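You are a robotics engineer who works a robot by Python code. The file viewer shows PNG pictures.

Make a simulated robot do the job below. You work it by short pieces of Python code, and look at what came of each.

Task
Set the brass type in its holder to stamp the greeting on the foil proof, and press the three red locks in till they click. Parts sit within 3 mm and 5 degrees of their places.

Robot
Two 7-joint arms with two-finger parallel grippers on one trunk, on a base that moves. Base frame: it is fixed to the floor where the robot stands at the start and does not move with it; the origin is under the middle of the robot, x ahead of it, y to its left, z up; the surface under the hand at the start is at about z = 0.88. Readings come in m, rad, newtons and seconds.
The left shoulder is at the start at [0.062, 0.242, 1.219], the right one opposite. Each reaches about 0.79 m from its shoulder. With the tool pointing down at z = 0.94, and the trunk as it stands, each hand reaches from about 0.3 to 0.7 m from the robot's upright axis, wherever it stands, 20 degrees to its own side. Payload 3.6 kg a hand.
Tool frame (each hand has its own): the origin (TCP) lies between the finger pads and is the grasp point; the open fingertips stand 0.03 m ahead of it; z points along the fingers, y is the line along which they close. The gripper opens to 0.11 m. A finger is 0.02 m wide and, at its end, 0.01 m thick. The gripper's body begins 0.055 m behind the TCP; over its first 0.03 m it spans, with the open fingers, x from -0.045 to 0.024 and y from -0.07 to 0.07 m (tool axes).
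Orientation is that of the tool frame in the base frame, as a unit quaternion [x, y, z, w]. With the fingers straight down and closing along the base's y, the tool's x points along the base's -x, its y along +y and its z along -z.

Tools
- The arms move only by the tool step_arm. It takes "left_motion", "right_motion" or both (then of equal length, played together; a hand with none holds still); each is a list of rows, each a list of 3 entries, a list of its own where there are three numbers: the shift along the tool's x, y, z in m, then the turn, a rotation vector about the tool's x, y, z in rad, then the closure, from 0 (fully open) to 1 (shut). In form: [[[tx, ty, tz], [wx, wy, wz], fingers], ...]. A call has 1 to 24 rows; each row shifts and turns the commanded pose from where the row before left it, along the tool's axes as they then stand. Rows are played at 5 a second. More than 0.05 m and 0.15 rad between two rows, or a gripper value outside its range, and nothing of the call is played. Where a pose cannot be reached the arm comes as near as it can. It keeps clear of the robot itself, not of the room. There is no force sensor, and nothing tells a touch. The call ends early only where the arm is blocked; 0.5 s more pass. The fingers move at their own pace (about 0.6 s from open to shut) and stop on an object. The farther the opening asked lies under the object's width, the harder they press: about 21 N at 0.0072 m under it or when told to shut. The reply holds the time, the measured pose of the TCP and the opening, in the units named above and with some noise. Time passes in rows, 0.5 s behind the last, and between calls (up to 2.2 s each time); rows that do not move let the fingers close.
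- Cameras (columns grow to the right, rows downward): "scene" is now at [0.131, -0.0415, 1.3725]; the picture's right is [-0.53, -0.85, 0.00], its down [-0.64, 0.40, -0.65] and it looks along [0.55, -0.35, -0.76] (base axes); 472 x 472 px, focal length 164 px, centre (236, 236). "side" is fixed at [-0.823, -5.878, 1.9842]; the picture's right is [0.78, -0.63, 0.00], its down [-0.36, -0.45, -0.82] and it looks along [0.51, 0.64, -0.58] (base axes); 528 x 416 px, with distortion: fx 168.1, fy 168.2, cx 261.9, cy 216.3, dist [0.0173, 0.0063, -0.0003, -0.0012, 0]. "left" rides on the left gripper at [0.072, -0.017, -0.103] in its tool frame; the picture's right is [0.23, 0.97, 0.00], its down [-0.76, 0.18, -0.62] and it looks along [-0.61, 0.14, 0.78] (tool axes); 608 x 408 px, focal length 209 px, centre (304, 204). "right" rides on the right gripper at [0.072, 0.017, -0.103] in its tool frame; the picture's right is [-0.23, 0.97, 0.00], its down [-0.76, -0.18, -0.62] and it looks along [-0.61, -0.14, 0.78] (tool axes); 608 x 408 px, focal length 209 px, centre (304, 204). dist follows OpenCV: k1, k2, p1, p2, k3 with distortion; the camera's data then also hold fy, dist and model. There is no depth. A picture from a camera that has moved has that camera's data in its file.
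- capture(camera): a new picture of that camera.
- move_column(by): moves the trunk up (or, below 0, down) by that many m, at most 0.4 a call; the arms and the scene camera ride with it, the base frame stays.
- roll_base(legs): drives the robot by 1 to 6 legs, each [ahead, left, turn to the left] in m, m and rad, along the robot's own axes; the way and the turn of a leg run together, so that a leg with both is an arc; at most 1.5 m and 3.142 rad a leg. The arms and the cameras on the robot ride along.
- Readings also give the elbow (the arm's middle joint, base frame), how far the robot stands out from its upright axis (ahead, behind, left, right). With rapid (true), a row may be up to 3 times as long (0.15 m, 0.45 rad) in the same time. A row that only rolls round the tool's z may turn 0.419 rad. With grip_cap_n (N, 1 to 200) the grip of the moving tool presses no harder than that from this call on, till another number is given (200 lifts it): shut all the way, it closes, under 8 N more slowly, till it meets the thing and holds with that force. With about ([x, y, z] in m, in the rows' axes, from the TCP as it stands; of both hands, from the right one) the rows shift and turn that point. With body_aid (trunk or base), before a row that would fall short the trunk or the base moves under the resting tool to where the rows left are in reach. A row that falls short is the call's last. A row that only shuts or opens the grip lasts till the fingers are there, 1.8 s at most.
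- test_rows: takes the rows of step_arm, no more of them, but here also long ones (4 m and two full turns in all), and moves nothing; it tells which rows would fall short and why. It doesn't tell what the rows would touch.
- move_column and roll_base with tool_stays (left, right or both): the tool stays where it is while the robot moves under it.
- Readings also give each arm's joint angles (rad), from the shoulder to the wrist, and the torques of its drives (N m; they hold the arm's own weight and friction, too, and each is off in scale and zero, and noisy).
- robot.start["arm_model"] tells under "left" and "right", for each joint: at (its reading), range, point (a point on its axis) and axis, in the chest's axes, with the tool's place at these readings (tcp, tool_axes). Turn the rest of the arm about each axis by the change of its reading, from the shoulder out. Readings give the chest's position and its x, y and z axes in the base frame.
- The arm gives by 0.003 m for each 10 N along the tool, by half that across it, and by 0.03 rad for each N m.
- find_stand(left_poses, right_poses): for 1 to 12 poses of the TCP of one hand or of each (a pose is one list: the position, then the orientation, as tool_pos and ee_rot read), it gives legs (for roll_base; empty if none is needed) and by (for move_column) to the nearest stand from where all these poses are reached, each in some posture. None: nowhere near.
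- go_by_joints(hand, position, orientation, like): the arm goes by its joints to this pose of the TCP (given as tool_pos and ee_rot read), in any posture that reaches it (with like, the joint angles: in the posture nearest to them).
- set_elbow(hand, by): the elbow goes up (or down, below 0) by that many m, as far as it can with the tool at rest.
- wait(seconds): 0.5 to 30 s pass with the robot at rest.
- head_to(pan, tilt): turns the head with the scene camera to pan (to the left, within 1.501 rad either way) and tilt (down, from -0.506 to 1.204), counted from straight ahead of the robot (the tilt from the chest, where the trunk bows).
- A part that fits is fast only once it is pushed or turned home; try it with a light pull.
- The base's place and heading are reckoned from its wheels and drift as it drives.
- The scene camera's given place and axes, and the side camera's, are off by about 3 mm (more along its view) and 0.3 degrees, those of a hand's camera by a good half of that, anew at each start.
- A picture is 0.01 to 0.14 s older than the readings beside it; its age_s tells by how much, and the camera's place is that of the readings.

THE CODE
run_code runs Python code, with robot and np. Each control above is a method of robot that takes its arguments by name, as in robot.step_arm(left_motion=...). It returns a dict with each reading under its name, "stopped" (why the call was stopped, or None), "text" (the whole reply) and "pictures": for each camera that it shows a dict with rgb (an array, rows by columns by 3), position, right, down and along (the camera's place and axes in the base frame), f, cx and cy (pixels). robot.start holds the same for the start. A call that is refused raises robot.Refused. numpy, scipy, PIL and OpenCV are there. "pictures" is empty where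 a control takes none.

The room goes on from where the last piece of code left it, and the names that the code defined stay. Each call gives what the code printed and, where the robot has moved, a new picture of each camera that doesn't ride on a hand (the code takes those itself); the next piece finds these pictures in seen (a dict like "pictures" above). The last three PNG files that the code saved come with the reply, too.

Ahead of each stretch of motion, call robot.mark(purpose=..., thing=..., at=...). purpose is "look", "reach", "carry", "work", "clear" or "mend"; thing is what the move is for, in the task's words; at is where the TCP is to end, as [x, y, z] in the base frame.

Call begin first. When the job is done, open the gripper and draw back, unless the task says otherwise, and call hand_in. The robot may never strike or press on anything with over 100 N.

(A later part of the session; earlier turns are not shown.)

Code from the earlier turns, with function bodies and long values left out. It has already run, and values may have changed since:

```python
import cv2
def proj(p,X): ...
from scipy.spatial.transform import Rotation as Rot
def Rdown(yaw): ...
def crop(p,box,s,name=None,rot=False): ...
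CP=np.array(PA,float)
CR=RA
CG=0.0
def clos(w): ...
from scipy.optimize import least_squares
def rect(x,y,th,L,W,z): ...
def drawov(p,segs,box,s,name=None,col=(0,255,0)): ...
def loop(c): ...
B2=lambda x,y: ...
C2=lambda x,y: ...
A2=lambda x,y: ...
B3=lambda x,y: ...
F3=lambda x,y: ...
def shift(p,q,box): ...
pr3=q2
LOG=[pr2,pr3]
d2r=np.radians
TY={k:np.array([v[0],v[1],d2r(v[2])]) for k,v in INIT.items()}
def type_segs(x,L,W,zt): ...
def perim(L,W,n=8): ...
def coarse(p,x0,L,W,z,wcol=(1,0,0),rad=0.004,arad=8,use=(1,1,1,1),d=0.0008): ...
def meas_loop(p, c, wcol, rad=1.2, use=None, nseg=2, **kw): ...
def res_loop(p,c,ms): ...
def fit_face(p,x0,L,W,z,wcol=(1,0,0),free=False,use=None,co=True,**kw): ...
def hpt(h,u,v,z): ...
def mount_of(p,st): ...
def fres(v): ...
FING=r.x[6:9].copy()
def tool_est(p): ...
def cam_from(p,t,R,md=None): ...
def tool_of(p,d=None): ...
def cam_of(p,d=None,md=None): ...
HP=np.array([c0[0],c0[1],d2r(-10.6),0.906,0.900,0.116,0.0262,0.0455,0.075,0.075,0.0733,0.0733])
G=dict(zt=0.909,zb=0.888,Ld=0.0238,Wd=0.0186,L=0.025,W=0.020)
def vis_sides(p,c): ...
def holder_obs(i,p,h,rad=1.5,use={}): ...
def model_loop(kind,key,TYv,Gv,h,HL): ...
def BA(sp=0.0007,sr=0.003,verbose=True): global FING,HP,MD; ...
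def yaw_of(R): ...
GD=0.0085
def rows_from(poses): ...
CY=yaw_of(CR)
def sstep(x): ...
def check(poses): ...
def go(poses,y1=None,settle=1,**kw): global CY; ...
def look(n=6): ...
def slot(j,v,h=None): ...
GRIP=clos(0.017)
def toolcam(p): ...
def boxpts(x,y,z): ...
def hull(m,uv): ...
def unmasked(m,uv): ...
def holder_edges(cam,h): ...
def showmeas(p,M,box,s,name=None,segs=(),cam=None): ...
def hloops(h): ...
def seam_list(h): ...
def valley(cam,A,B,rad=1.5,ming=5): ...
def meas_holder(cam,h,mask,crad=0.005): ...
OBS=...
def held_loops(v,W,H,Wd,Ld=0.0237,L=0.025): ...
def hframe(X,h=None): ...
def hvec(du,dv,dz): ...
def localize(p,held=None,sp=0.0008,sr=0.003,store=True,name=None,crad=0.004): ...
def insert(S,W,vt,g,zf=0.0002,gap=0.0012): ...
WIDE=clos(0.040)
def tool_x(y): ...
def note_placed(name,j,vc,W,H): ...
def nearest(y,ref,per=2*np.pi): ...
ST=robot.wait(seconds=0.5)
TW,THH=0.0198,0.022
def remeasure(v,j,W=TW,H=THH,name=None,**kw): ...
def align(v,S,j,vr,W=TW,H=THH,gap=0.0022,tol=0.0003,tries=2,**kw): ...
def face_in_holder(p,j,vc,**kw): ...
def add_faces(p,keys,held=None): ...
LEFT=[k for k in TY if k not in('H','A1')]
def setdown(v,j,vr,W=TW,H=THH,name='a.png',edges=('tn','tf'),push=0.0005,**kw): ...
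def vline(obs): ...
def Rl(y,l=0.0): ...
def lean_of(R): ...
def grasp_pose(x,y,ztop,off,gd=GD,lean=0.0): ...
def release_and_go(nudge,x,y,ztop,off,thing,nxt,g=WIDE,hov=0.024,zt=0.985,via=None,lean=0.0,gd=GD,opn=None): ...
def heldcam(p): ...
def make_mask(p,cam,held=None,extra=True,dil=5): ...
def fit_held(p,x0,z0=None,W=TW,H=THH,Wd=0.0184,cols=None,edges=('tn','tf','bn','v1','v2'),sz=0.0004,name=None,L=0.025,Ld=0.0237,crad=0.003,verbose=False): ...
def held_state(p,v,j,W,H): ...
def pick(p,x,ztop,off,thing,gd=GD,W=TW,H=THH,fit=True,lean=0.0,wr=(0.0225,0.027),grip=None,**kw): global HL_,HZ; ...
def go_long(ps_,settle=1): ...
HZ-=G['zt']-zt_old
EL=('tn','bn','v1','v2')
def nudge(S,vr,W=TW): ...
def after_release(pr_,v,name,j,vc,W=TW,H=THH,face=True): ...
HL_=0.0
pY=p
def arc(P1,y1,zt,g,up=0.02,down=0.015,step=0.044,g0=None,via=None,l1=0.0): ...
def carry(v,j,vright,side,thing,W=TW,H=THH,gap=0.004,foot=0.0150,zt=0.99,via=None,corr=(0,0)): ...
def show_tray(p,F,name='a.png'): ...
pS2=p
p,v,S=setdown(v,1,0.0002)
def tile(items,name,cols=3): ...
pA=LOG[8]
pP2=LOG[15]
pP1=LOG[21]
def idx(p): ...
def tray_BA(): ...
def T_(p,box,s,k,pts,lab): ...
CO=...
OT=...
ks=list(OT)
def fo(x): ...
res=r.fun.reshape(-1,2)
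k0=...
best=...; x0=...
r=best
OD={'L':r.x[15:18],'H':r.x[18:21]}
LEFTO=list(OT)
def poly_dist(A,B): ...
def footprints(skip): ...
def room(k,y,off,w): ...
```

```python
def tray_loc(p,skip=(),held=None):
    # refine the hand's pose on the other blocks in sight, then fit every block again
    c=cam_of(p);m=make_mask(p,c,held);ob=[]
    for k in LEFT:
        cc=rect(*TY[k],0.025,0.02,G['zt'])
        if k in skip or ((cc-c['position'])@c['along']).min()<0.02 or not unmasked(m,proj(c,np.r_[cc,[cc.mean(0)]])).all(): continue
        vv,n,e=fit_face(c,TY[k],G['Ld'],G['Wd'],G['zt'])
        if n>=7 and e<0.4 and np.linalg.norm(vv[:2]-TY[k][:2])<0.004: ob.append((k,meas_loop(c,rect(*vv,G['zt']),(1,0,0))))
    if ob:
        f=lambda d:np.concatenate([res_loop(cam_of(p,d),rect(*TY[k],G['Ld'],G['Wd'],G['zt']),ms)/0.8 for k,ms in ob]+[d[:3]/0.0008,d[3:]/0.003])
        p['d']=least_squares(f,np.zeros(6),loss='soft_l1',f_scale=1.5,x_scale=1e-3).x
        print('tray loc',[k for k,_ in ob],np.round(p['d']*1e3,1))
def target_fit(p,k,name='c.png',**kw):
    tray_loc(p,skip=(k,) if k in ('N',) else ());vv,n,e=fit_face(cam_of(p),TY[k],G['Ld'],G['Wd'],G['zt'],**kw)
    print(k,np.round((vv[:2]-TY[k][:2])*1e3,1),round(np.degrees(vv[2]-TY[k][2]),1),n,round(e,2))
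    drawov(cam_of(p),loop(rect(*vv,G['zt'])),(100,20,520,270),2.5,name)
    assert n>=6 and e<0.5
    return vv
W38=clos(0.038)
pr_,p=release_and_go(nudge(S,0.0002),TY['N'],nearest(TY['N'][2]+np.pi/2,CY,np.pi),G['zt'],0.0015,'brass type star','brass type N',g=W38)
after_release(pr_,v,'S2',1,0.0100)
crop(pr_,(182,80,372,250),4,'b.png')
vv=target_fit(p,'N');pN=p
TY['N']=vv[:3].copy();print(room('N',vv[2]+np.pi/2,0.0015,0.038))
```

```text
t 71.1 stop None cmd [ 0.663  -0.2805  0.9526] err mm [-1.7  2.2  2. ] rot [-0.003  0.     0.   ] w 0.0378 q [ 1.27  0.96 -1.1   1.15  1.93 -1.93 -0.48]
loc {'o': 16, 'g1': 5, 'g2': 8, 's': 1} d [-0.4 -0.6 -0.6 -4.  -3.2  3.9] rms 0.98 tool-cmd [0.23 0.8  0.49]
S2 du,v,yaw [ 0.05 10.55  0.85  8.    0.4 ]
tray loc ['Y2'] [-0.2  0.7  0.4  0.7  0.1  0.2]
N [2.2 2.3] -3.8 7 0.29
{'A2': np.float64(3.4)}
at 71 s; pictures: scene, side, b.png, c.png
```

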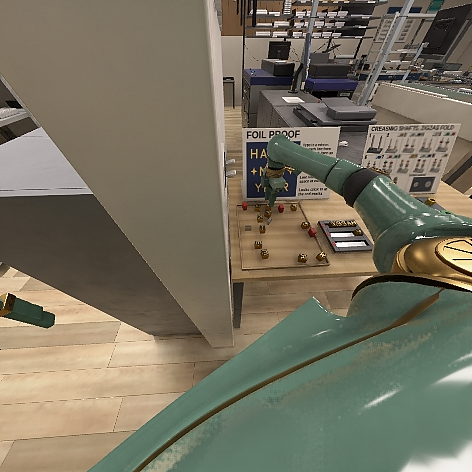

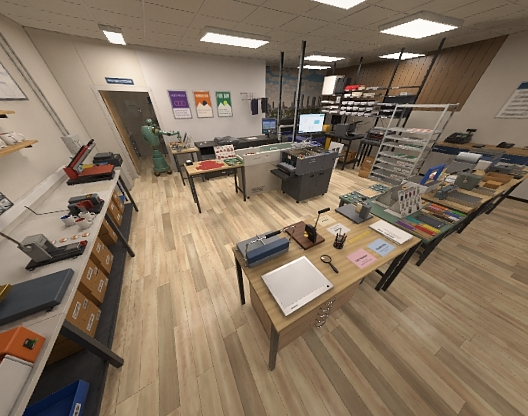

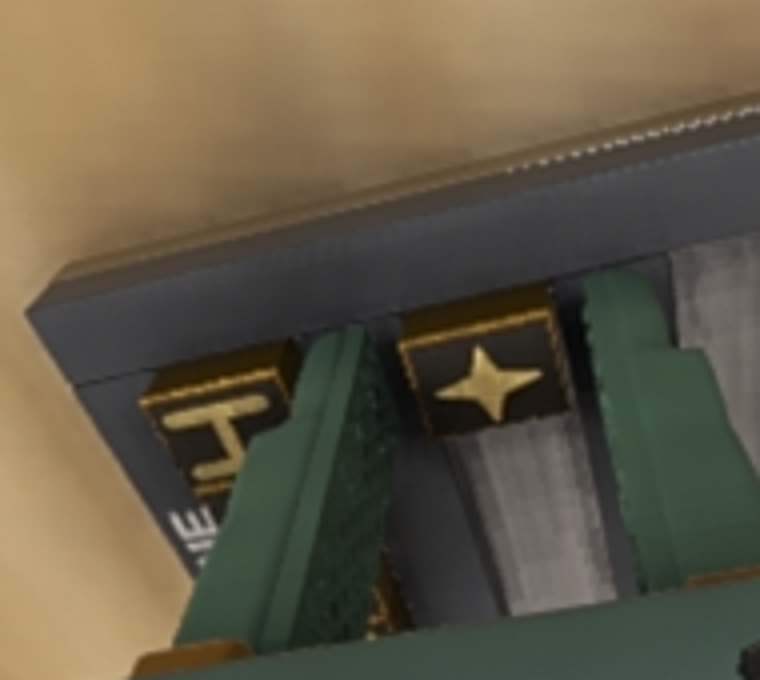

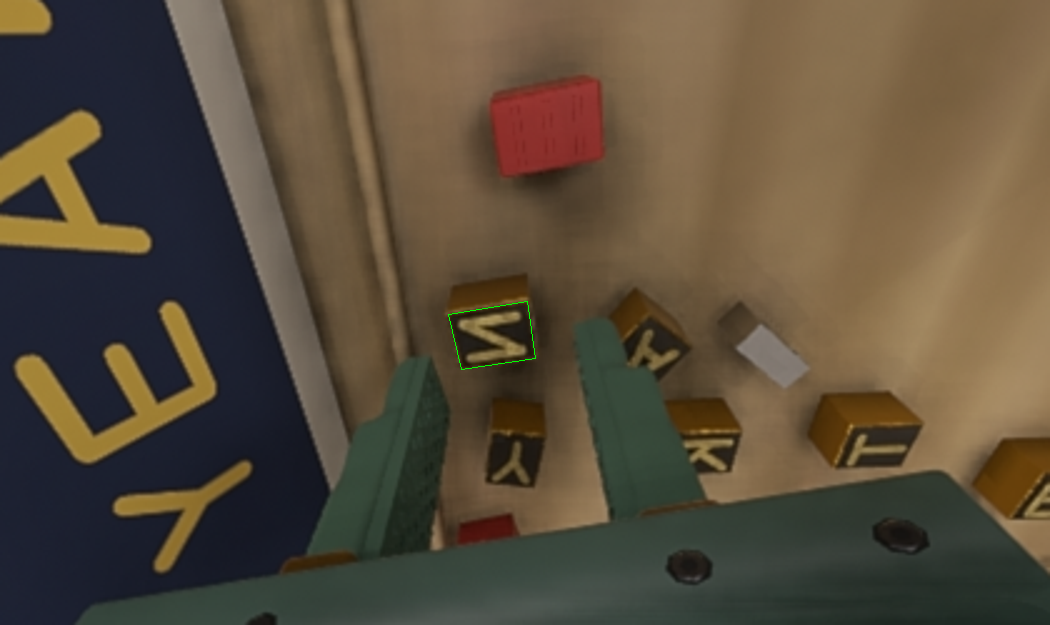

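```python
def pick(p,x,ztop,off,thing,gd=GD,W=TW,H=THH,fit=True,lean=0.0,wr=(0.0225,0.027),grip=None,g=None,**kw):
    global HL_,HZ
    g=g or CG
    t,R=tool_of(p);y=nearest(x[2]+np.pi/2,CY,np.pi);dy=nearest(y-yaw_of(R),0)
    Pg=grasp_pose(x,y,ztop,off,gd,lean);P=CP+Pg-t;Rn=Rot.from_euler('z',dy)*CR
    assert np.linalg.norm((P-CP)[:2])<0.009 and abs(dy)<0.14,(P-CP,dy)
    robot.mark(purpose='reach',thing=thing,at=list(P))
    go([(P+[0,0,0.6*(CP[2]-P[2])],Rn,g),(P+[0,0,0.005],Rn,g),(P,Rn,g),(P,Rn,grip or GRIP)],settle=0)
    q=look(6);HL_=lean;HZ=(tool_of(q)[0][2]+Pg[2])/2-ztop
    assert wr[0]<ST['right_grip_width']<wr[1]
    return q,(fit_held(q,off+FING[1]*np.sin(lean),W=W,H=H,**kw) if fit else None)
q,v=pick(p,vv,G['zt'],0.0015,'brass type N',g=clos(0.0345));LEFT.remove('N')
crop(q,(200,80,420,250),3,'b.png')
p=carry(v,1,0.0202,1,'brass type N')
p,v,S=setdown(v,1,0.0201)
```

```text
t 73.0 stop None cmd [ 0.6674 -0.2817  0.9257] err mm [0.2 3.1 1.3] rot [-0.003 -0.003  0.   ] w 0.025 q [ 1.23  0.92 -1.09  1.08  1.87 -1.85 -0.5 ]
held mm [-0.81 -0.02 18.95] deg [-0.7  0.1] tn0.0 tn0.1 bn-0.1 bn-0.2 v10.3 v2-0.2
t 76.0 stop None cmd [ 0.4332 -0.5283  0.9492] err mm [ 0.9 -0.9  1.7] rot [ 0.003 -0.     0.001] w 0.025 q [ 1.05  1.92 -1.42  1.69  2.11 -1.3  -0.96]
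loc {'o': 26, 'g1': 6, 'f1': 2, 'g2': 20, 's': 2} d [ 0.  -0.2  0.3  0.1  2.4  1.5] rms 1.3 tool-cmd [ 0.3  -0.72  1.7 ]
held mm [-0.79 -0.   19.  ] deg [-0.1  0. ] tn0.0 tn0.1 tf0.0 tf-0.1
  line 1 du 0.38 (foot 0.36); right side top 23.59 foot 23.72; over floor 16.66 mm; yaw 0.15 deg
loc {'o': 26, 'g1': 6, 'f1': 2, 'g2': 20, 's': 1} d [-0.4  1.   0.6 -1.2 -1.1  0.6] rms 0.95 tool-cmd [ 0.98 -0.62  3.38]
held mm [-0.79 -0.   19.  ] deg [-0.1  0. ] tn0.0 tn0.1 tf0.0 tf-0.1
  line 1 du 0.78 (foot 0.79); right side top 22.41 foot 22.53; over floor 14.08 mm; yaw 0.02 deg
loc {'o': 27, 'g1': 5, 'f1': 2, 'g2': 19, 's': 1} d [-0.7 -0.4 -0.6 -1.1  0.6  0.7] rms 1.31 tool-cmd [0.49 0.14 1.55]
held mm [-0.79 -0.   19.  ] deg [-0.1  0. ] tn0.0 tn0.1 tf0.0 tf-0.1
  line 1 du -0.69 (foot -0.68); right side top 22.82 foot 22.94; over floor 10.57 mm; yaw 0.07 deg
Traceback (most recent call last):
  File "code52", line 16, in <module>
    p,v,S=setdown(v,1,0.0201)
          ~~~~~~~^^^^^^^^^^^^
  File "code37", line 6, in setdown
    assert abs(S['dub'])<0.0006
           ^^^^^^^^^^^^^^^^^^^^
AssertionError
at 77 s; pictures: scene, side, b.png
```

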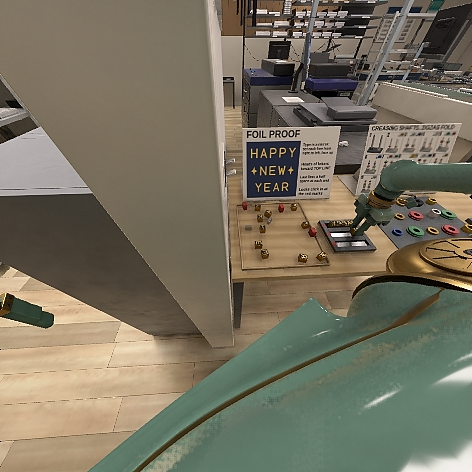

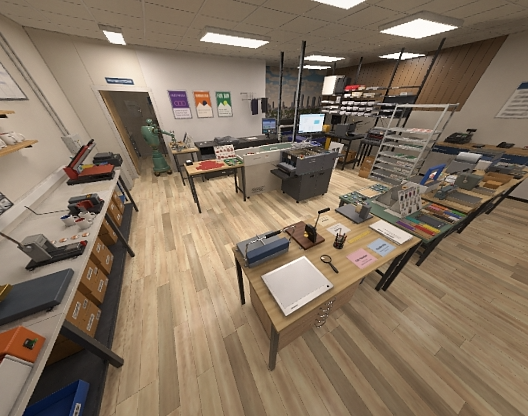

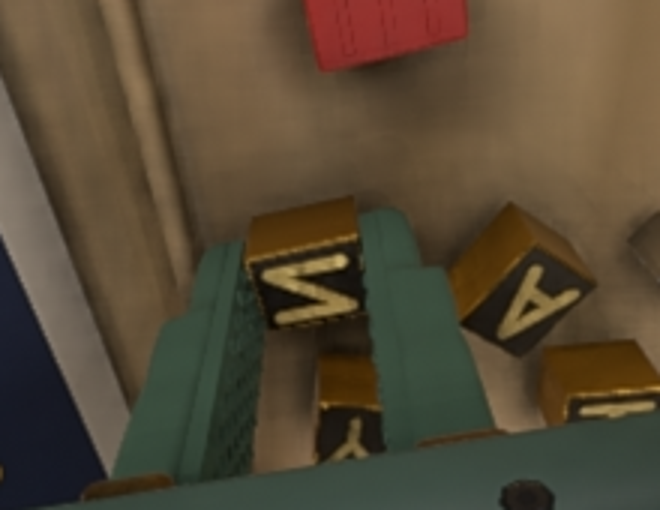

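```python
ST=robot.wait(seconds=0.5)
p,v,S=remeasure(v,1,name='a.png')
showmeas(p,p['M'].values(),(150,40,480,260),4,'b.png',sum([loop(c) for k,c in hloops(HP).items() if k[0] in 'go'],[]),cam_of(p))
print(ST['right_joint torques'],[ (q['st']['clock'],q['st']['chest position']) for q in LOG[-5:]])
```

```text
loc {'o': 25, 'g1': 5, 'f1': 2, 'g2': 19, 's': 2} d [-1.  -0.5 -0.7 -2.7  1.7  0.2] rms 1.28 tool-cmd [ 0.59 -0.04  1.52]
held mm [-0.79 -0.   19.  ] deg [-0.1  0. ] tn0.0 tn0.1 tf0.0 tf-0.1
  line 1 du -0.57 (foot -0.58); right side top 22.63 foot 22.71; over floor 10.54 mm; yaw 0.03 deg
[2.56, 11.08, 9.91, -1.14, -0.1, 0.06, -0.1] [(73.0, [0.0409, 0.0134, 1.2205]), (76.0, [0.0422, 0.0139, 1.218]), (76.5, [0.0422, 0.0138, 1.2179]), (77.2, [0.0418, 0.0138, 1.2183]), (77.7, [0.042, 0.0139, 1.2183])]
at 78 s; pictures: scene, side, a.png, b.png
```

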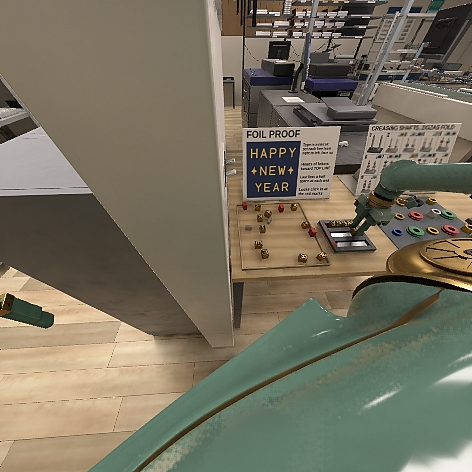

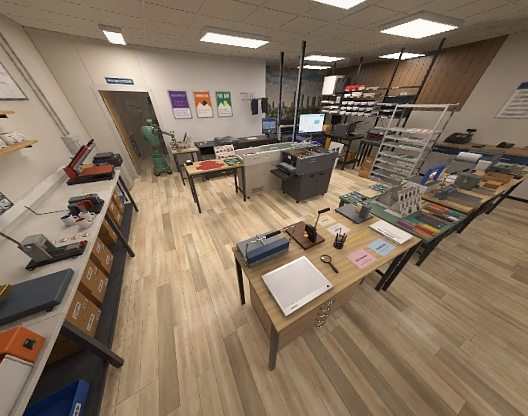

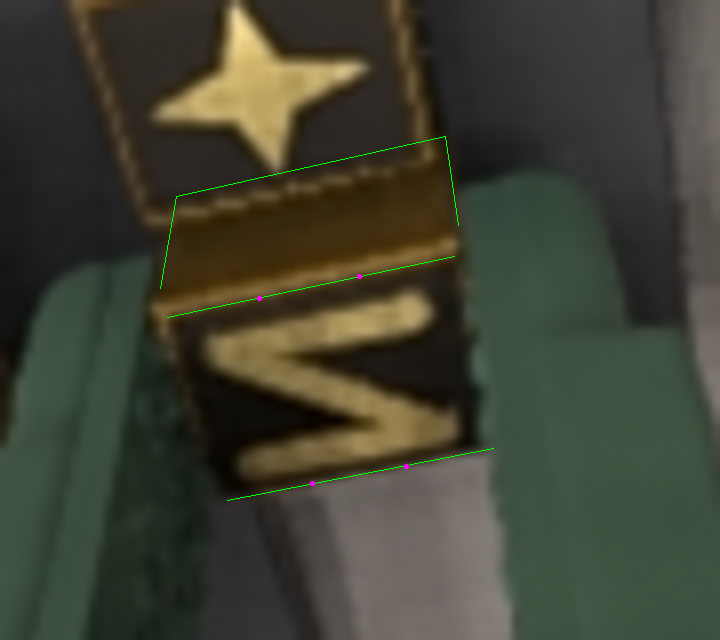

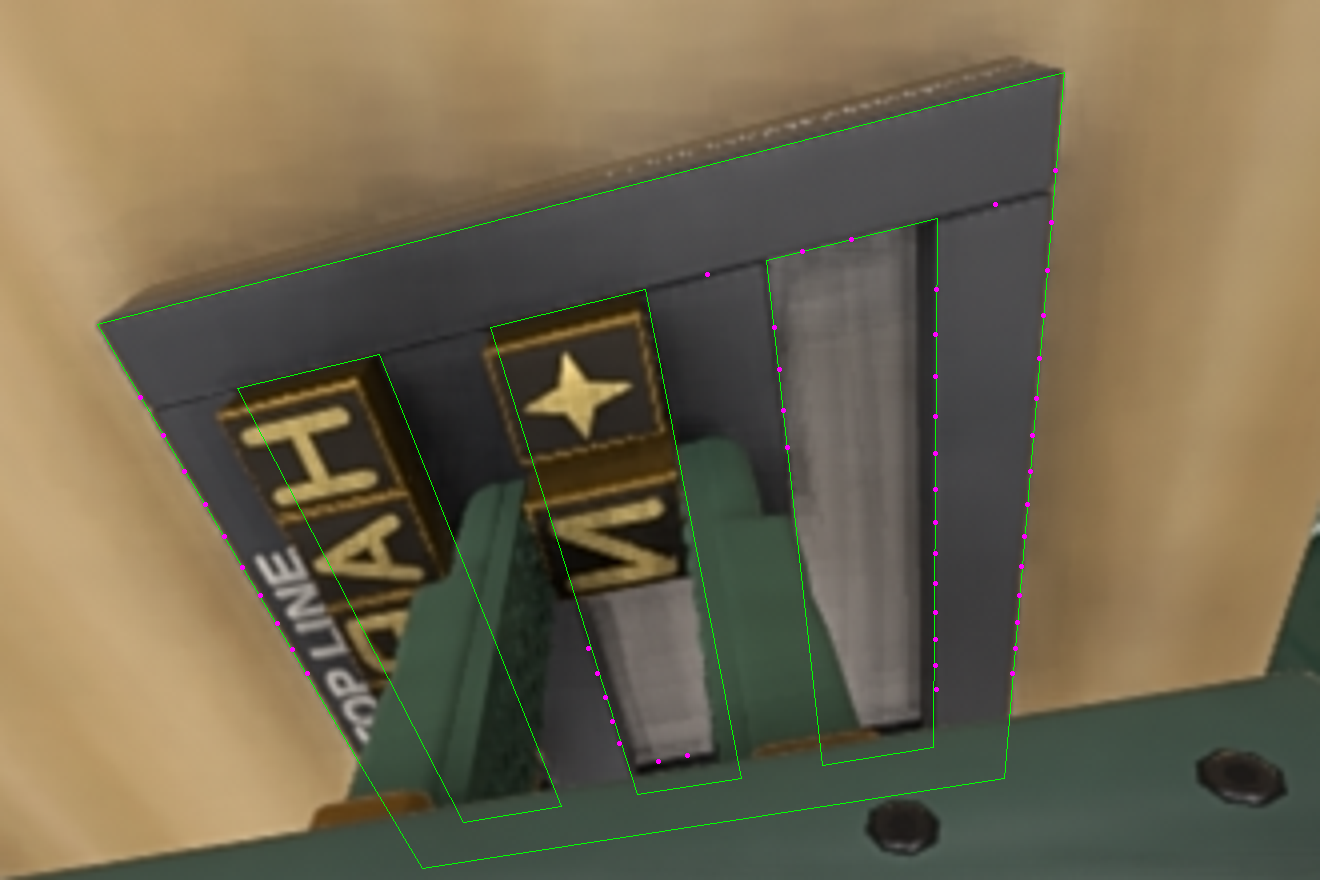

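```python
def finish(v,S,j,vr,W=TW,H=THH,name='a.png',edges=('tn','tf'),push=0.0005,**kw):
    S=dict(S);S['dub']*=0.75
    ps_=insert(S,W,vr,CG,gap=0.002,zf=0.0);ps_[-1]=(ps_[-1][0]+hvec(0,-push,0),)+ps_[-1][1:]
    go(ps_,settle=1)
    p,v,S=remeasure(v,j,W,H,name=name,edges=edges,**kw);print(ST['right_joint torques'])
    assert S['zb']<0.004
    return p,v,S
def align(v,S,j,vr,W=TW,H=THH,gap=0.0025,tries=3,**kw):
    p=None
    for k in range(tries):
        if abs(S['dub'])<(0.00035 if k==0 else 0.00055) and S['zb']<0.0175: break
        r=S['vb']-W/2
        go([(CP+hvec(-0.8*S['dub'],vr+gap-r,min(0,0.013-S['zb'])),Rot.from_euler('z',-S['dyaw'])*CR,CG)],settle=1,quiet=True)
        p,v,S=remeasure(v,j,W,H,**kw)
    return p,v,S
def setdown(v,j,vr,W=TW,H=THH,name='a.png',edges=('tn','tf'),push=0.0005,**kw):
    p=LOG[-1];v=fit_held(p,v[0],v[2],W=W,H=H,edges=edges,crad=0.0012,**kw);S=held_state(p,v,j,W,H)
    assert abs(S['dub'])<0.005 and 0.009<S['zb']<0.02
    p,v,S=align(v,S,j,vr,W,H,edges=edges,**kw)
    assert abs(S['dub'])<0.00065
    return finish(v,S,j,vr,W,H,name,edges,push,**kw)
p,v,S=finish(v,S,1,0.0201)
yE=TY['E1'][2]+np.pi/2;print(np.degrees(yE))
print(check(arc(grasp_pose(TY['E1'],yE,G['zt'],0.002)+[0,0,0.024],yE,0.985,WIDE)))
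```

```text
t 78.6 stop None cmd [ 0.4316 -0.5328  0.9328] err mm [0.5 1.3 0. ] rot [ 0.004 -0.005  0.002] w 0.025 q [ 1.08  1.9  -1.48  1.67  2.07 -1.25 -0.98]
loc {'o': 24, 'g1': 4, 'g2': 16, 's': 2} d [ 0.4 -0.5  0.6 -0.5 -1.2  1.6] rms 1.12 tool-cmd [0.58 1.25 1.37]
held mm [-0.8  -0.   18.98] deg [-0.2  0. ] tn0.0 tn0.1 tf0.0 tf-0.2
  line 1 du -0.22 (foot -0.16); right side top 20.90 foot 21.09; over floor -0.13 mm; yaw 0.05 deg
[1.73, 11.01, 9.1, -0.46, 0.02, -0.37, -0.06]
168.7781795064402
every row is in reach
at 79 s; pictures: scene, side, a.png
```

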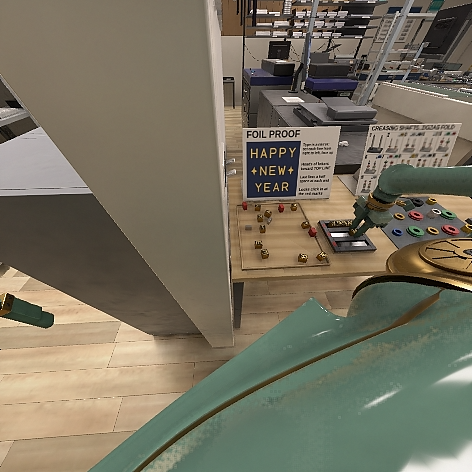

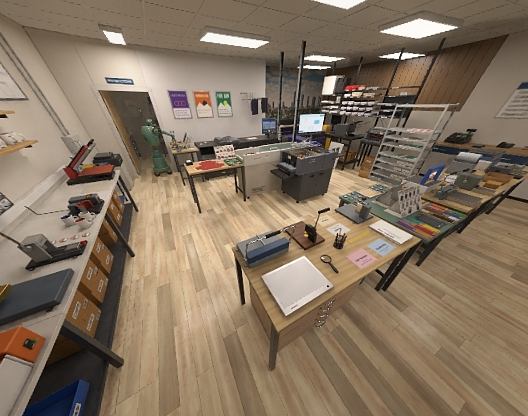

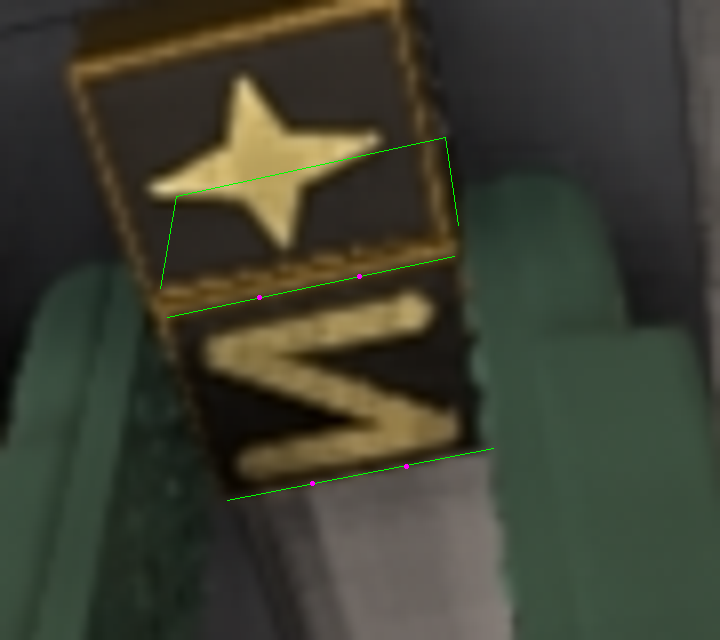

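```python
pr_,p=release_and_go(nudge(S,0.0201),TY['E1'],yE,G['zt'],0.0025,'brass type N','brass type E',g=W38)
after_release(pr_,v,'N',1,0.0301)
crop(pr_,(182,60,372,250),3.5,'b.png')
vv=target_fit(p,'E1');pE1=p
q,v=pick(p,vv,G['zt'],0.0025,'brass type E');LEFT.remove('E1')
p=carry(v,1,0.0405,1,'brass type E')
p,v,S=setdown(v,1,0.0400)
```

```text
t 82.9 stop None cmd [ 0.4698 -0.165   0.9526] err mm [1.6 0.8 0.5] rot [-0.005  0.007  0.001] w 0.0378 q [ 1.14  1.14 -1.18  2.11  1.96 -1.94 -1.08]
loc {'o': 21, 'g1': 4, 'g2': 11, 's': 2} d [-0.4  0.4  0.  -1.6 -2.7 -0. ] rms 0.78 tool-cmd [-0.53  1.55  0.76]
N du,v,yaw [-0.08 30.64 -0.21  7.    0.34]
tray loc ['E1', 'W', 'R'] [-0.4 -0.3  0.3  1.   0.2  0.7]
E1 [ 0.  -0.1] 0.7 8 0.12
t 84.4 stop None cmd [ 0.4689 -0.1656  0.9274] err mm [-0.2  0.4  0.5] rot [0.002 0.002 0.003] w 0.0247 q [ 1.07  1.14 -1.18  2.09  1.86 -1.87 -1.14]
held mm [ 2.22  0.01 19.83] deg [-1.8  0. ] tn0.1 tn0.1 tf-0.0 tf-0.0 bn-0.1 bn-0.1 v10.0 v2-0.0
t 88.0 stop None cmd [ 0.4376 -0.5054  0.9501] err mm [-1.2 -1.1  0.7] rot [-0.    -0.003 -0.   ] w 0.0248 q [ 1.05  1.91 -1.4   1.75  2.07 -1.3  -0.87]
loc {'o': 38, 'g1': 5, 'f1': 2, 'g2': 21, 's': 3} d [ 0.6 -0.1 -0.   0.4  1.1  2.2] rms 1.19 tool-cmd [-0.4  -1.18  0.43]
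held mm [ 1.98 -0.   19.89] deg [0.5 0. ] tn-0.1 tn-0.1 tf0.2 tf0.0
  line 1 du -0.11 (foot -0.09); right side top 43.53 foot 43.39; over floor 15.36 mm; yaw 0.13 deg
t 88.8 stop None cmd [ 0.4369 -0.5093  0.9348] err mm [-0.5  0.4  1.3] rot [ 0.001 -0.002  0.003] w 0.0248 q [ 1.04  1.89 -1.43  1.73  2.05 -1.26 -0.89]
loc {'o': 29, 'g1': 6, 'f1': 2, 'g2': 20, 's': 3} d [ 0.9  0.1  1.  -2.   0.   1.3] rms 1.1 tool-cmd [ 0.26 -0.25  2.35]
held mm [ 1.94  0.   19.89] deg [ 0.5 -0. ] tn-0.1 tn-0.1 tf0.2 tf0.1
  line 1 du 0.41 (foot 0.42); right side top 40.65 foot 40.49; over floor 1.93 mm; yaw 0.16 deg
[3.03, 12.0, 10.19, -1.29, -0.31, 0.01, -0.06]
at 89 s; pictures: scene, side, b.png, c.png, a.png
```

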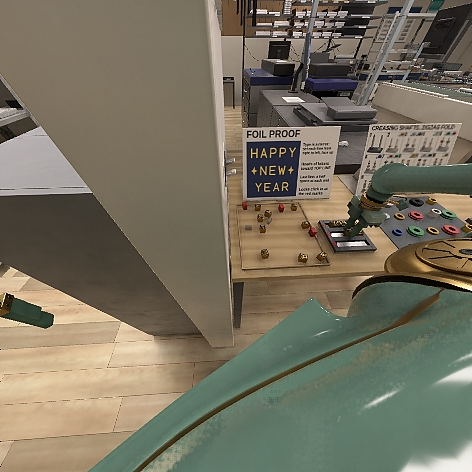

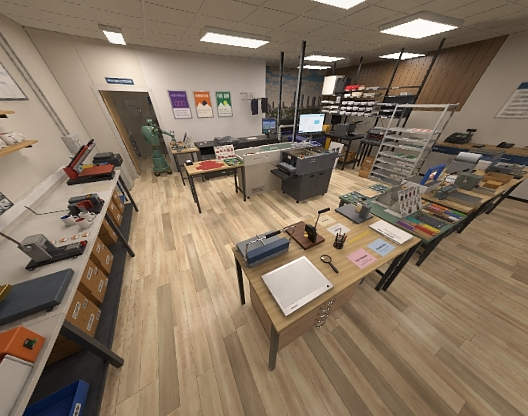

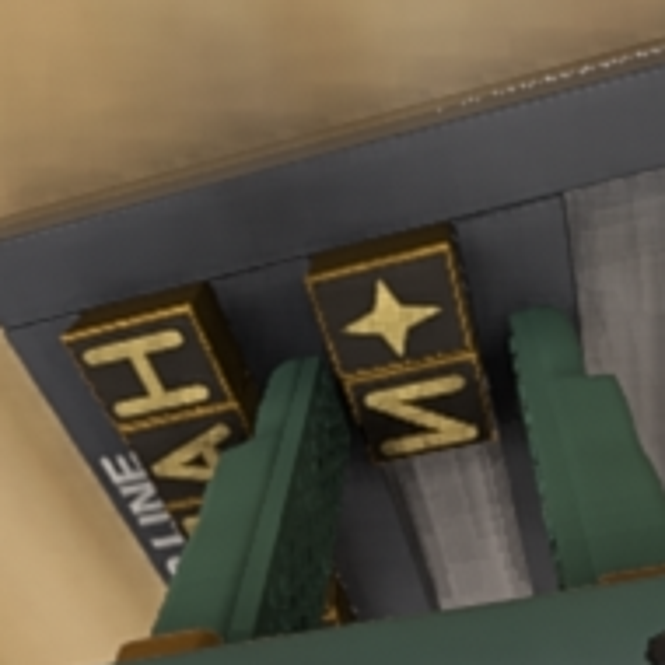

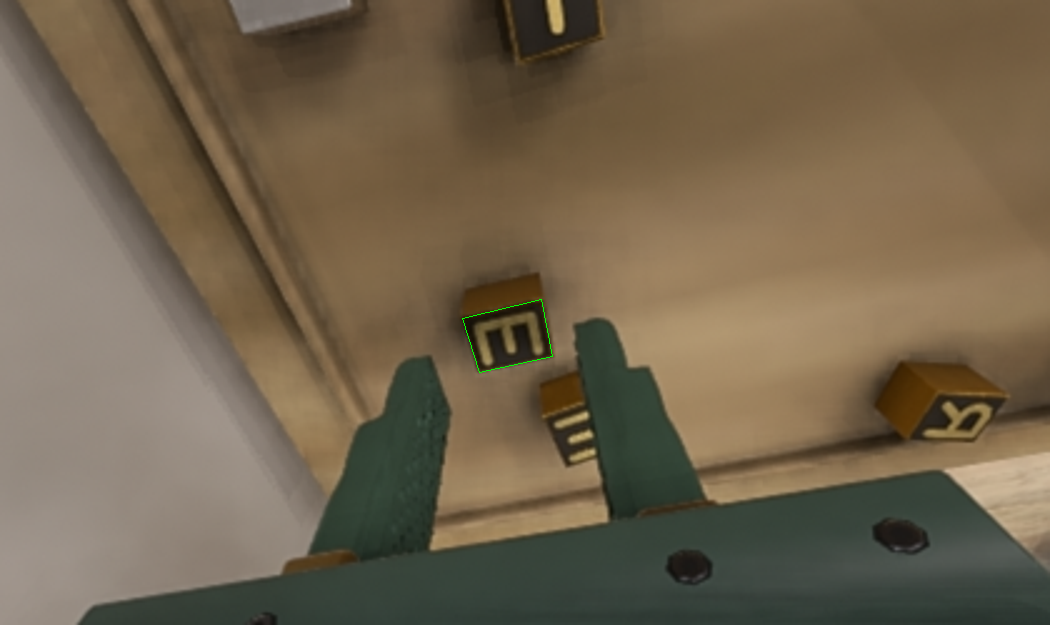

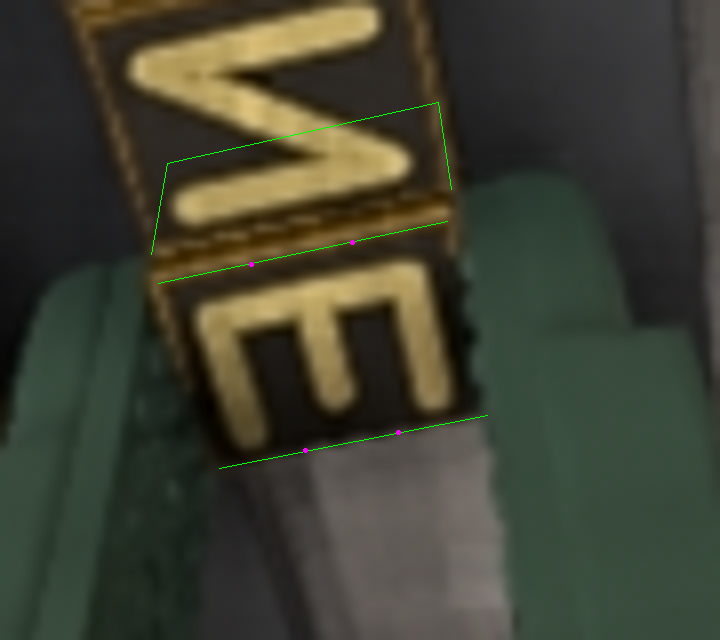

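```python
pr_,p=release_and_go(nudge(S,0.0400),TY['W'],TY['W'][2]+np.pi/2,G['zt'],0.0025,'brass type E','brass type W',g=W38)
after_release(pr_,v,'E1',1,0.0501)
crop(pr_,(182,40,372,250),3.2,'b.png')
vv=target_fit(p,'W');pW=p
q,v=pick(p,vv,G['zt'],0.0025,'brass type W');LEFT.remove('W')
p=carry(v,1,0.0603,1,'brass type W')
p,v,S=setdown(v,1,0.0600)
```

```text
t 93.7 stop None cmd [ 0.3698 -0.3604  0.9526] err mm [ 2.2 -0.1  0.7] rot [-0.003  0.004 -0.001] w 0.0381 q [ 1.27  1.93 -1.56  2.33  1.81 -1.42 -2.28]
loc {'o': 28, 'g1': 5, 'f1': 3, 'g2': 16, 's': 2} d [-0.1 -0.8  0.3 -0.1  1.6  1.1] rms 1.09 tool-cmd [-0.19 -0.88  1.66]
E1 du,v,yaw [ 0.02 50.34 -0.99  7.    0.24]
tray loc ['W', 'R'] [-0.6 -0.1  0.2  0.4  0.2  1.6]
W [-0.2  0.1] 0.4 8 0.11
t 95.3 stop None cmd [ 0.369  -0.3601  0.9275] err mm [ 0.8 -0.8  1.3] rot [-0.003  0.006 -0.   ] w 0.0249 q [ 1.24  1.89 -1.62  2.31  1.72 -1.33 -2.29]
held mm [ 2.98  0.08 19.98] deg [-1.3  0.2] tn0.2 tn-0.2 tf0.4 bn-0.1 bn-0.2 v10.0 v2-0.0
t 99.6 stop None cmd [ 0.4415 -0.4852  0.9503] err mm [0.5 1.9 2.3] rot [-0.002 -0.001 -0.   ] w 0.0249 q [ 1.04  1.89 -1.36  1.81  2.04 -1.32 -0.77]
loc {'o': 45, 'g1': 2, 'f1': 2, 'g2': 25, 'f2': 1, 's': 2} d [ 0.2 -0.7 -0.8 -2.6  0.5 -1.6] rms 1.69 tool-cmd [0.01 0.69 1.92]
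held mm [ 2.86 -0.   19.92] deg [0.4 0.1] tn-0.1 tn-0.1 tf0.6 tf-0.1
  line 1 du -0.04 (foot -0.00); right side top 65.07 foot 64.87; over floor 16.98 mm; yaw -0.17 deg
t 100.5 stop None cmd [ 0.4405 -0.4905  0.9333] err mm [0.1 1.5 1.9] rot [ 0.     0.    -0.003] w 0.0249 q [ 1.03  1.87 -1.4   1.78  2.02 -1.26 -0.81]
loc {'o': 46, 'g1': 4, 'f1': 2, 'g2': 22, 'f2': 1, 's': 2} d [ 0.3  0.6  0.1 -1.4 -1.   0.2] rms 1.28 tool-cmd [0.13 1.77 2.58]
held mm [ 2.82 -0.   19.92] deg [0.4 0.1] tn-0.1 tn-0.1 tf0.5 tf-0.0
  line 1 du -0.10 (foot -0.07); right side top 60.76 foot 60.61; over floor 0.65 mm; yaw -0.08 deg
[2.8, 11.62, 8.01, -1.35, -0.18, -0.03, -0.12]
at 101 s; pictures: scene, side, b.png, c.png, a.png
```

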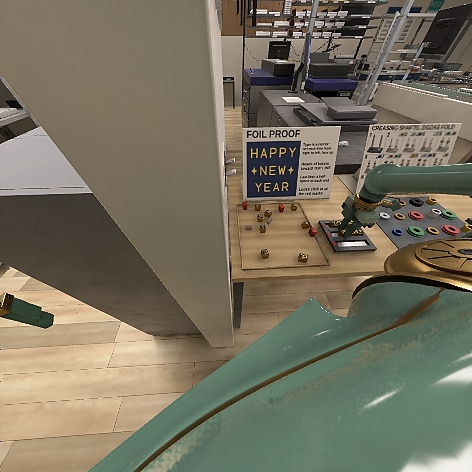

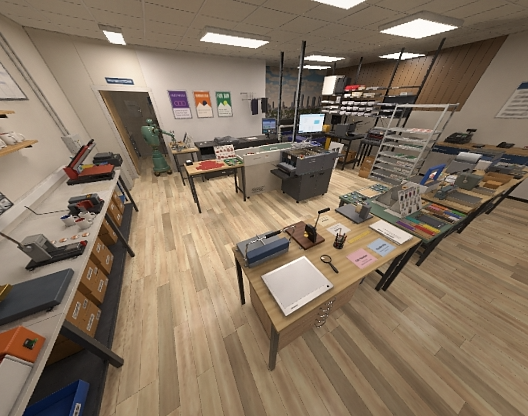

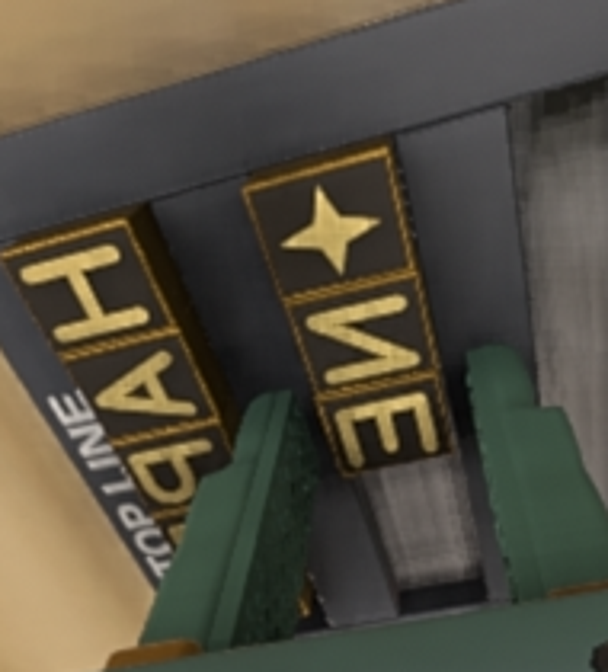

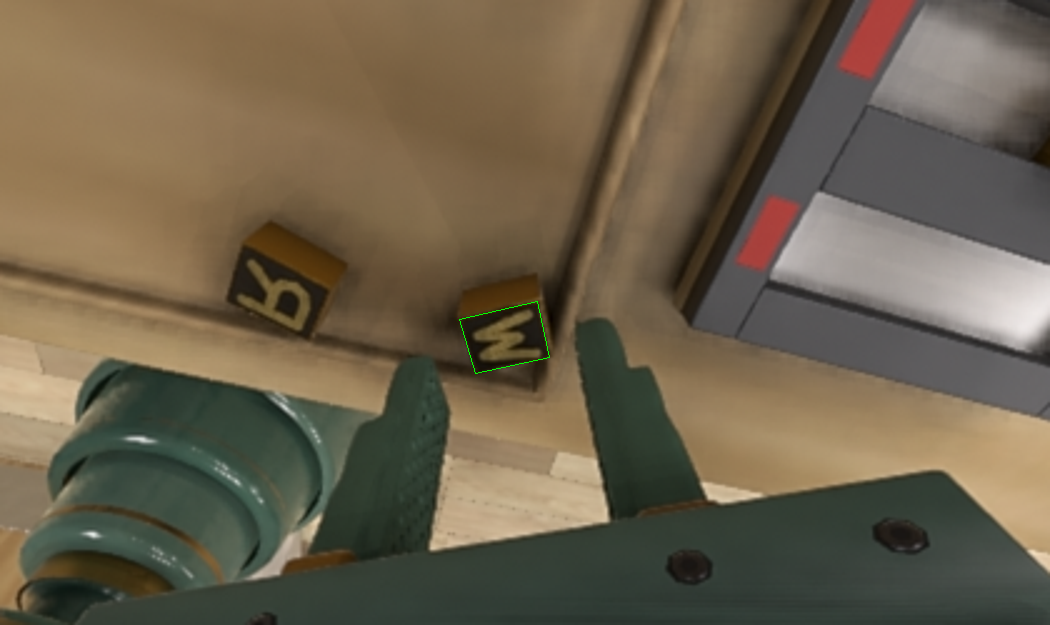

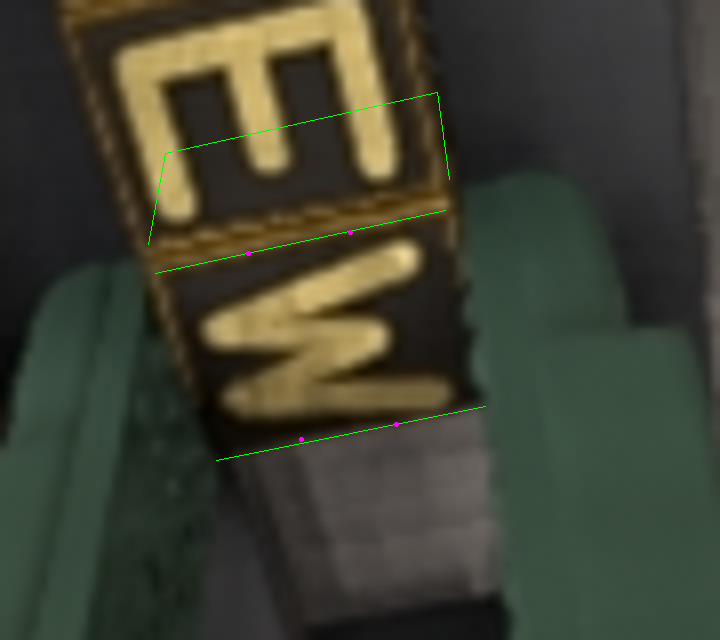

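```python
y1=HP[2]-np.pi/2;c=slot(1,0.0603+0.0058+TW/2)
P=np.r_[c[:2],HP[4]+0.015+THH+v[2]]-v[0]*tool_x(y1)-hvec(0,0,0.001)
A=CP+hvec(0,0.002,0.012);B=CP+hvec(0,0.003,0.040)
ys=CY+(y1-CY)*np.array([0.05,0.15,0.27,0.39,0.51,0.63,0.75,0.86,0.95,1.0])
ps_=[(CP+hvec(0,0.001,0.003),CR,CG),(A,CR,CG),(B,CR,CG),(B,CR,CG)]+[(B,Rdown(y),CG) for y in ys]+[(np.r_[P[:2],B[2]-0.004],Rdown(y1),CG),(P+[0,0,0.006],Rdown(y1),CG),(P,Rdown(y1),CG)]
print(check(ps_))
robot.mark(purpose='mend',thing='brass type W',at=list(P))
go(ps_,settle=2)
p=look(8);localize(p,(v[0],v[2],TW,THH))
v=fit_held(p,v[0],edges=EL,name='a.png');S=held_state(p,v,1,TW,THH)
showmeas(p,p['M'].values(),(150,20,480,260),3.5,'b.png',sum([loop(c) for k,c in hloops(HP).items() if k[0] in 'go'],[]),cam_of(p))
```

```text
every row is in reach
t 104.4 stop None cmd [ 0.4407 -0.4891  0.9492] err mm [-1.4 -2.2  0.6] rot [-0.003  0.003  0.004] w 0.0249 q [ 0.59  1.95 -1.09  1.79  2.13 -1.11  2.24]
loc {'o': 30, 'g0': 3, 'g1': 5, 'g2': 14, 'f2': 7, 's': 4} d [ 1.1  0.2  1.1 -0.3  6.7 -2. ] rms 1.07 tool-cmd [-0.04 -1.03  1.76]
held mm [ 2.95  0.15 19.88] deg [-0.1  0. ] tn-0.0 tn0.1 bn0.1 bn-0.1 v1-0.0 v2-0.0
  line 1 du 0.03 (foot -0.07); right side top 65.13 foot 64.97; over floor 15.79 mm; yaw 0.09 deg
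at 104 s; pictures: scene, side, a.png, b.png
```

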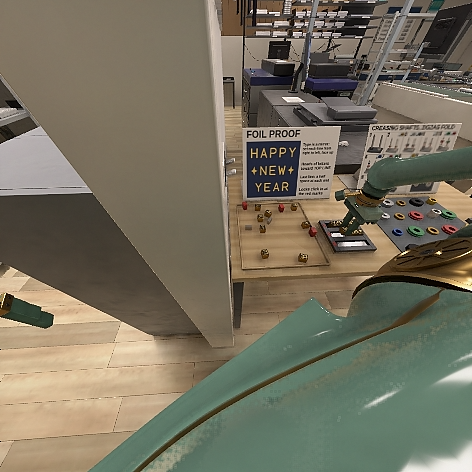

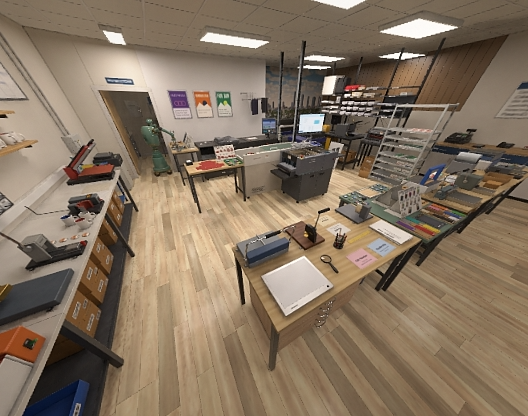

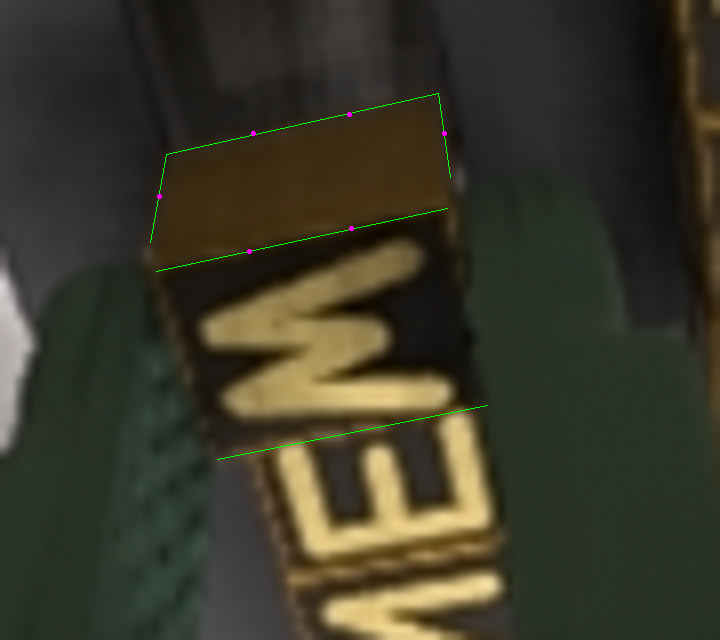

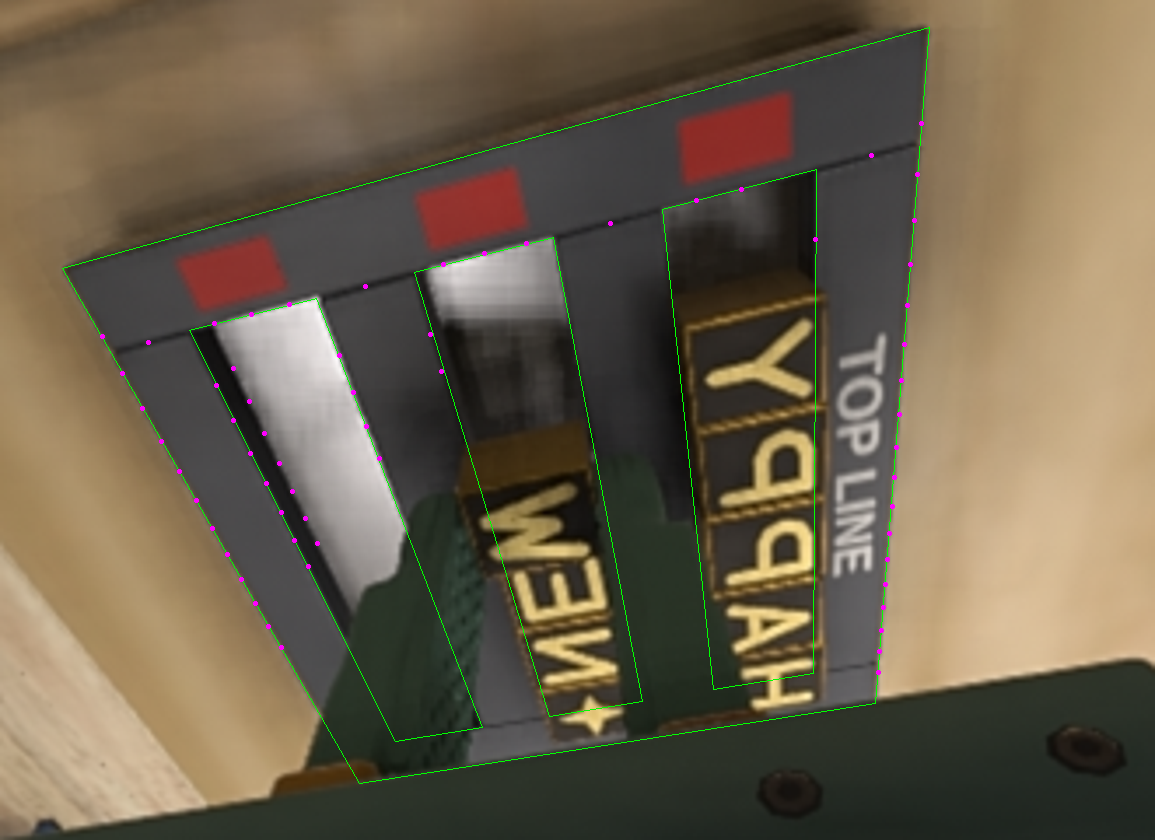

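```python
print(ST['right_elbow'])
robot.mark(purpose='mend',thing='brass type W',at=list(CP-[0,0,0.0158]))
ps_=insert(S,TW,0.0638,CG,gap=0.0012,zf=0.0);go(ps_,settle=1)
p,v,S=remeasure(v,1,name='a.png',edges=EL)
assert S['zb']<0.003
yS=nearest(TY['S1'][2]+np.pi/2,CY,np.pi);print(np.degrees(yS),room('S1',yS,0.0025,0.038))
```

```text
[0.1977, -0.504, 1.2999]
t 105.3 stop None cmd [ 0.4406 -0.4903  0.9334] err mm [-0.2  0.7  2.7] rot [ 0.     0.    -0.004] w 0.0249 q [ 0.58  1.92 -1.1   1.78  2.1  -1.08  2.24]
loc {'o': 28, 'g0': 3, 'g1': 6, 'g2': 13, 'f2': 7, 's': 4} d [ 0.1 -0.1  0.7 -0.5 10.5 -1.2] rms 1.1 tool-cmd [0.64 0.09 2.98]
held mm [ 3.02  0.15 19.8 ] deg [0.1 0. ] tn-0.1 tn0.0 bn-0.0 bn-0.0 v10.1 v2-0.2
  line 1 du 0.49 (foot 0.36); right side top 65.18 foot 65.12; over floor 1.30 mm; yaw -0.42 deg
-184.6839034873754 {}
at 105 s; pictures: scene, side, a.png
```

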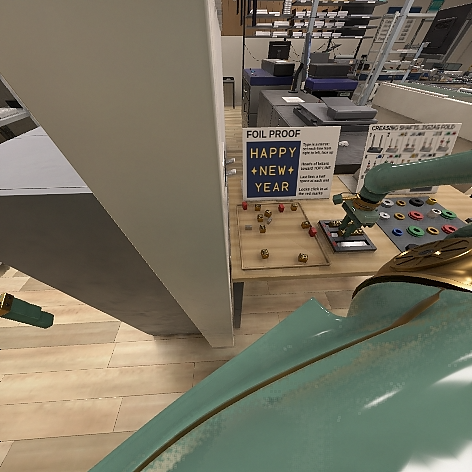

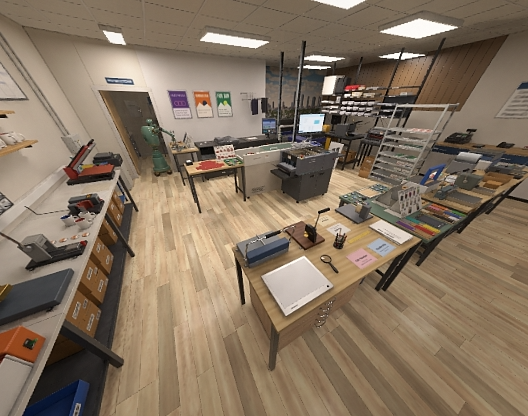

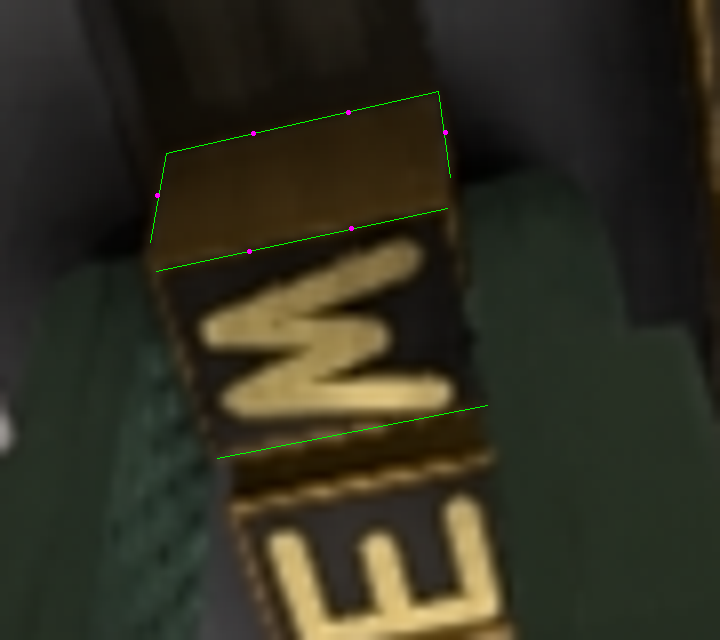

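```python
yS+=np.pi
pr_,p=release_and_go(hvec(-0.0002,-0.0012,-0.001),TY['S1'],yS,G['zt'],0.0025,'brass type W','second brass type star',g=W38)
after_release(pr_,v,'W',1,0.0740)
crop(pr_,(222,100,402,250),4,'b.png')
vv=target_fit(p,'S1');pS1=p
q,v=pick(p,vv,G['zt'],0.0025,'second brass type star');LEFT.remove('S1')
p=carry(v,1,0.0843,1,'second brass type star')
v=fit_held(p,v[0],edges=('tn','tf'),crad=0.0012);S=held_state(p,v,1,TW,THH);print('W',face_in_holder(p,1,0.074))
crop(p,(222,40,402,250),4,'a.png');print(ST['right_elbow'])
```

```text
t 110.0 stop None cmd [ 0.5239 -0.3837  0.9526] err mm [-0.7 -0.   0.8] rot [ 0.002 -0.002  0.004] w 0.0376 q [ 0.66  1.55 -0.75  1.74  2.   -1.63  1.08]
loc {'o': 27, 'g0': 3, 'g1': 6, 'g2': 11, 'f2': 6, 's': 4} d [-0.2  1.1 -0.5 -0.2 12.6 -2.2] rms 0.98 tool-cmd [-0.01 -0.49  1.18]
W du,v,yaw [ 0.44 73.73 -1.05  7.    0.48]
tray loc ['S1', 'K', 'T'] [ 0.5 -0.4  0.5  0.7 -0.3 -1.4]
S1 [0.1 0.1] 1.2 8 0.16
t 111.4 stop None cmd [ 0.5238 -0.383   0.9272] err mm [0.3 0.6 1. ] rot [-0.    -0.002  0.001] w 0.0251 q [ 0.63  1.52 -0.77  1.72  1.94 -1.56  1.03]
held mm [ 2.21  0.09 19.6 ] deg [-1.   0.1] tn0.0 tn0.0 tf0.1 tf0.0 bn-0.1 bn-0.1 v10.1 v2-0.2
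t 114.7 stop None cmd [ 0.4459 -0.4624  0.9499] err mm [ 0.4 -0.1  1.4] rot [ 0.     0.    -0.002] w 0.0251 q [ 0.84  1.88 -1.2   1.86  2.04 -1.26 -0.72]
loc {'o': 34, 'g2': 24, 'f2': 2, 's': 2} d [ 0.1 -0.9 -0.9  1.7  2.  -2.4] rms 1.14 tool-cmd [-0.04 -1.53  0.64]
held mm [ 2.1   0.   19.69] deg [ 0.8 -0. ] tn-0.1 tn-0.2 tf0.2 tf0.2
  line 1 du 0.17 (foot 0.15); right side top 86.96 foot 86.72; over floor 15.55 mm; yaw -0.25 deg
W [ 0.42 73.51  1.51  8.    0.56]
[0.195, -0.5117, 1.2759]
at 115 s; pictures: scene, side, b.png, c.png, a.png
```

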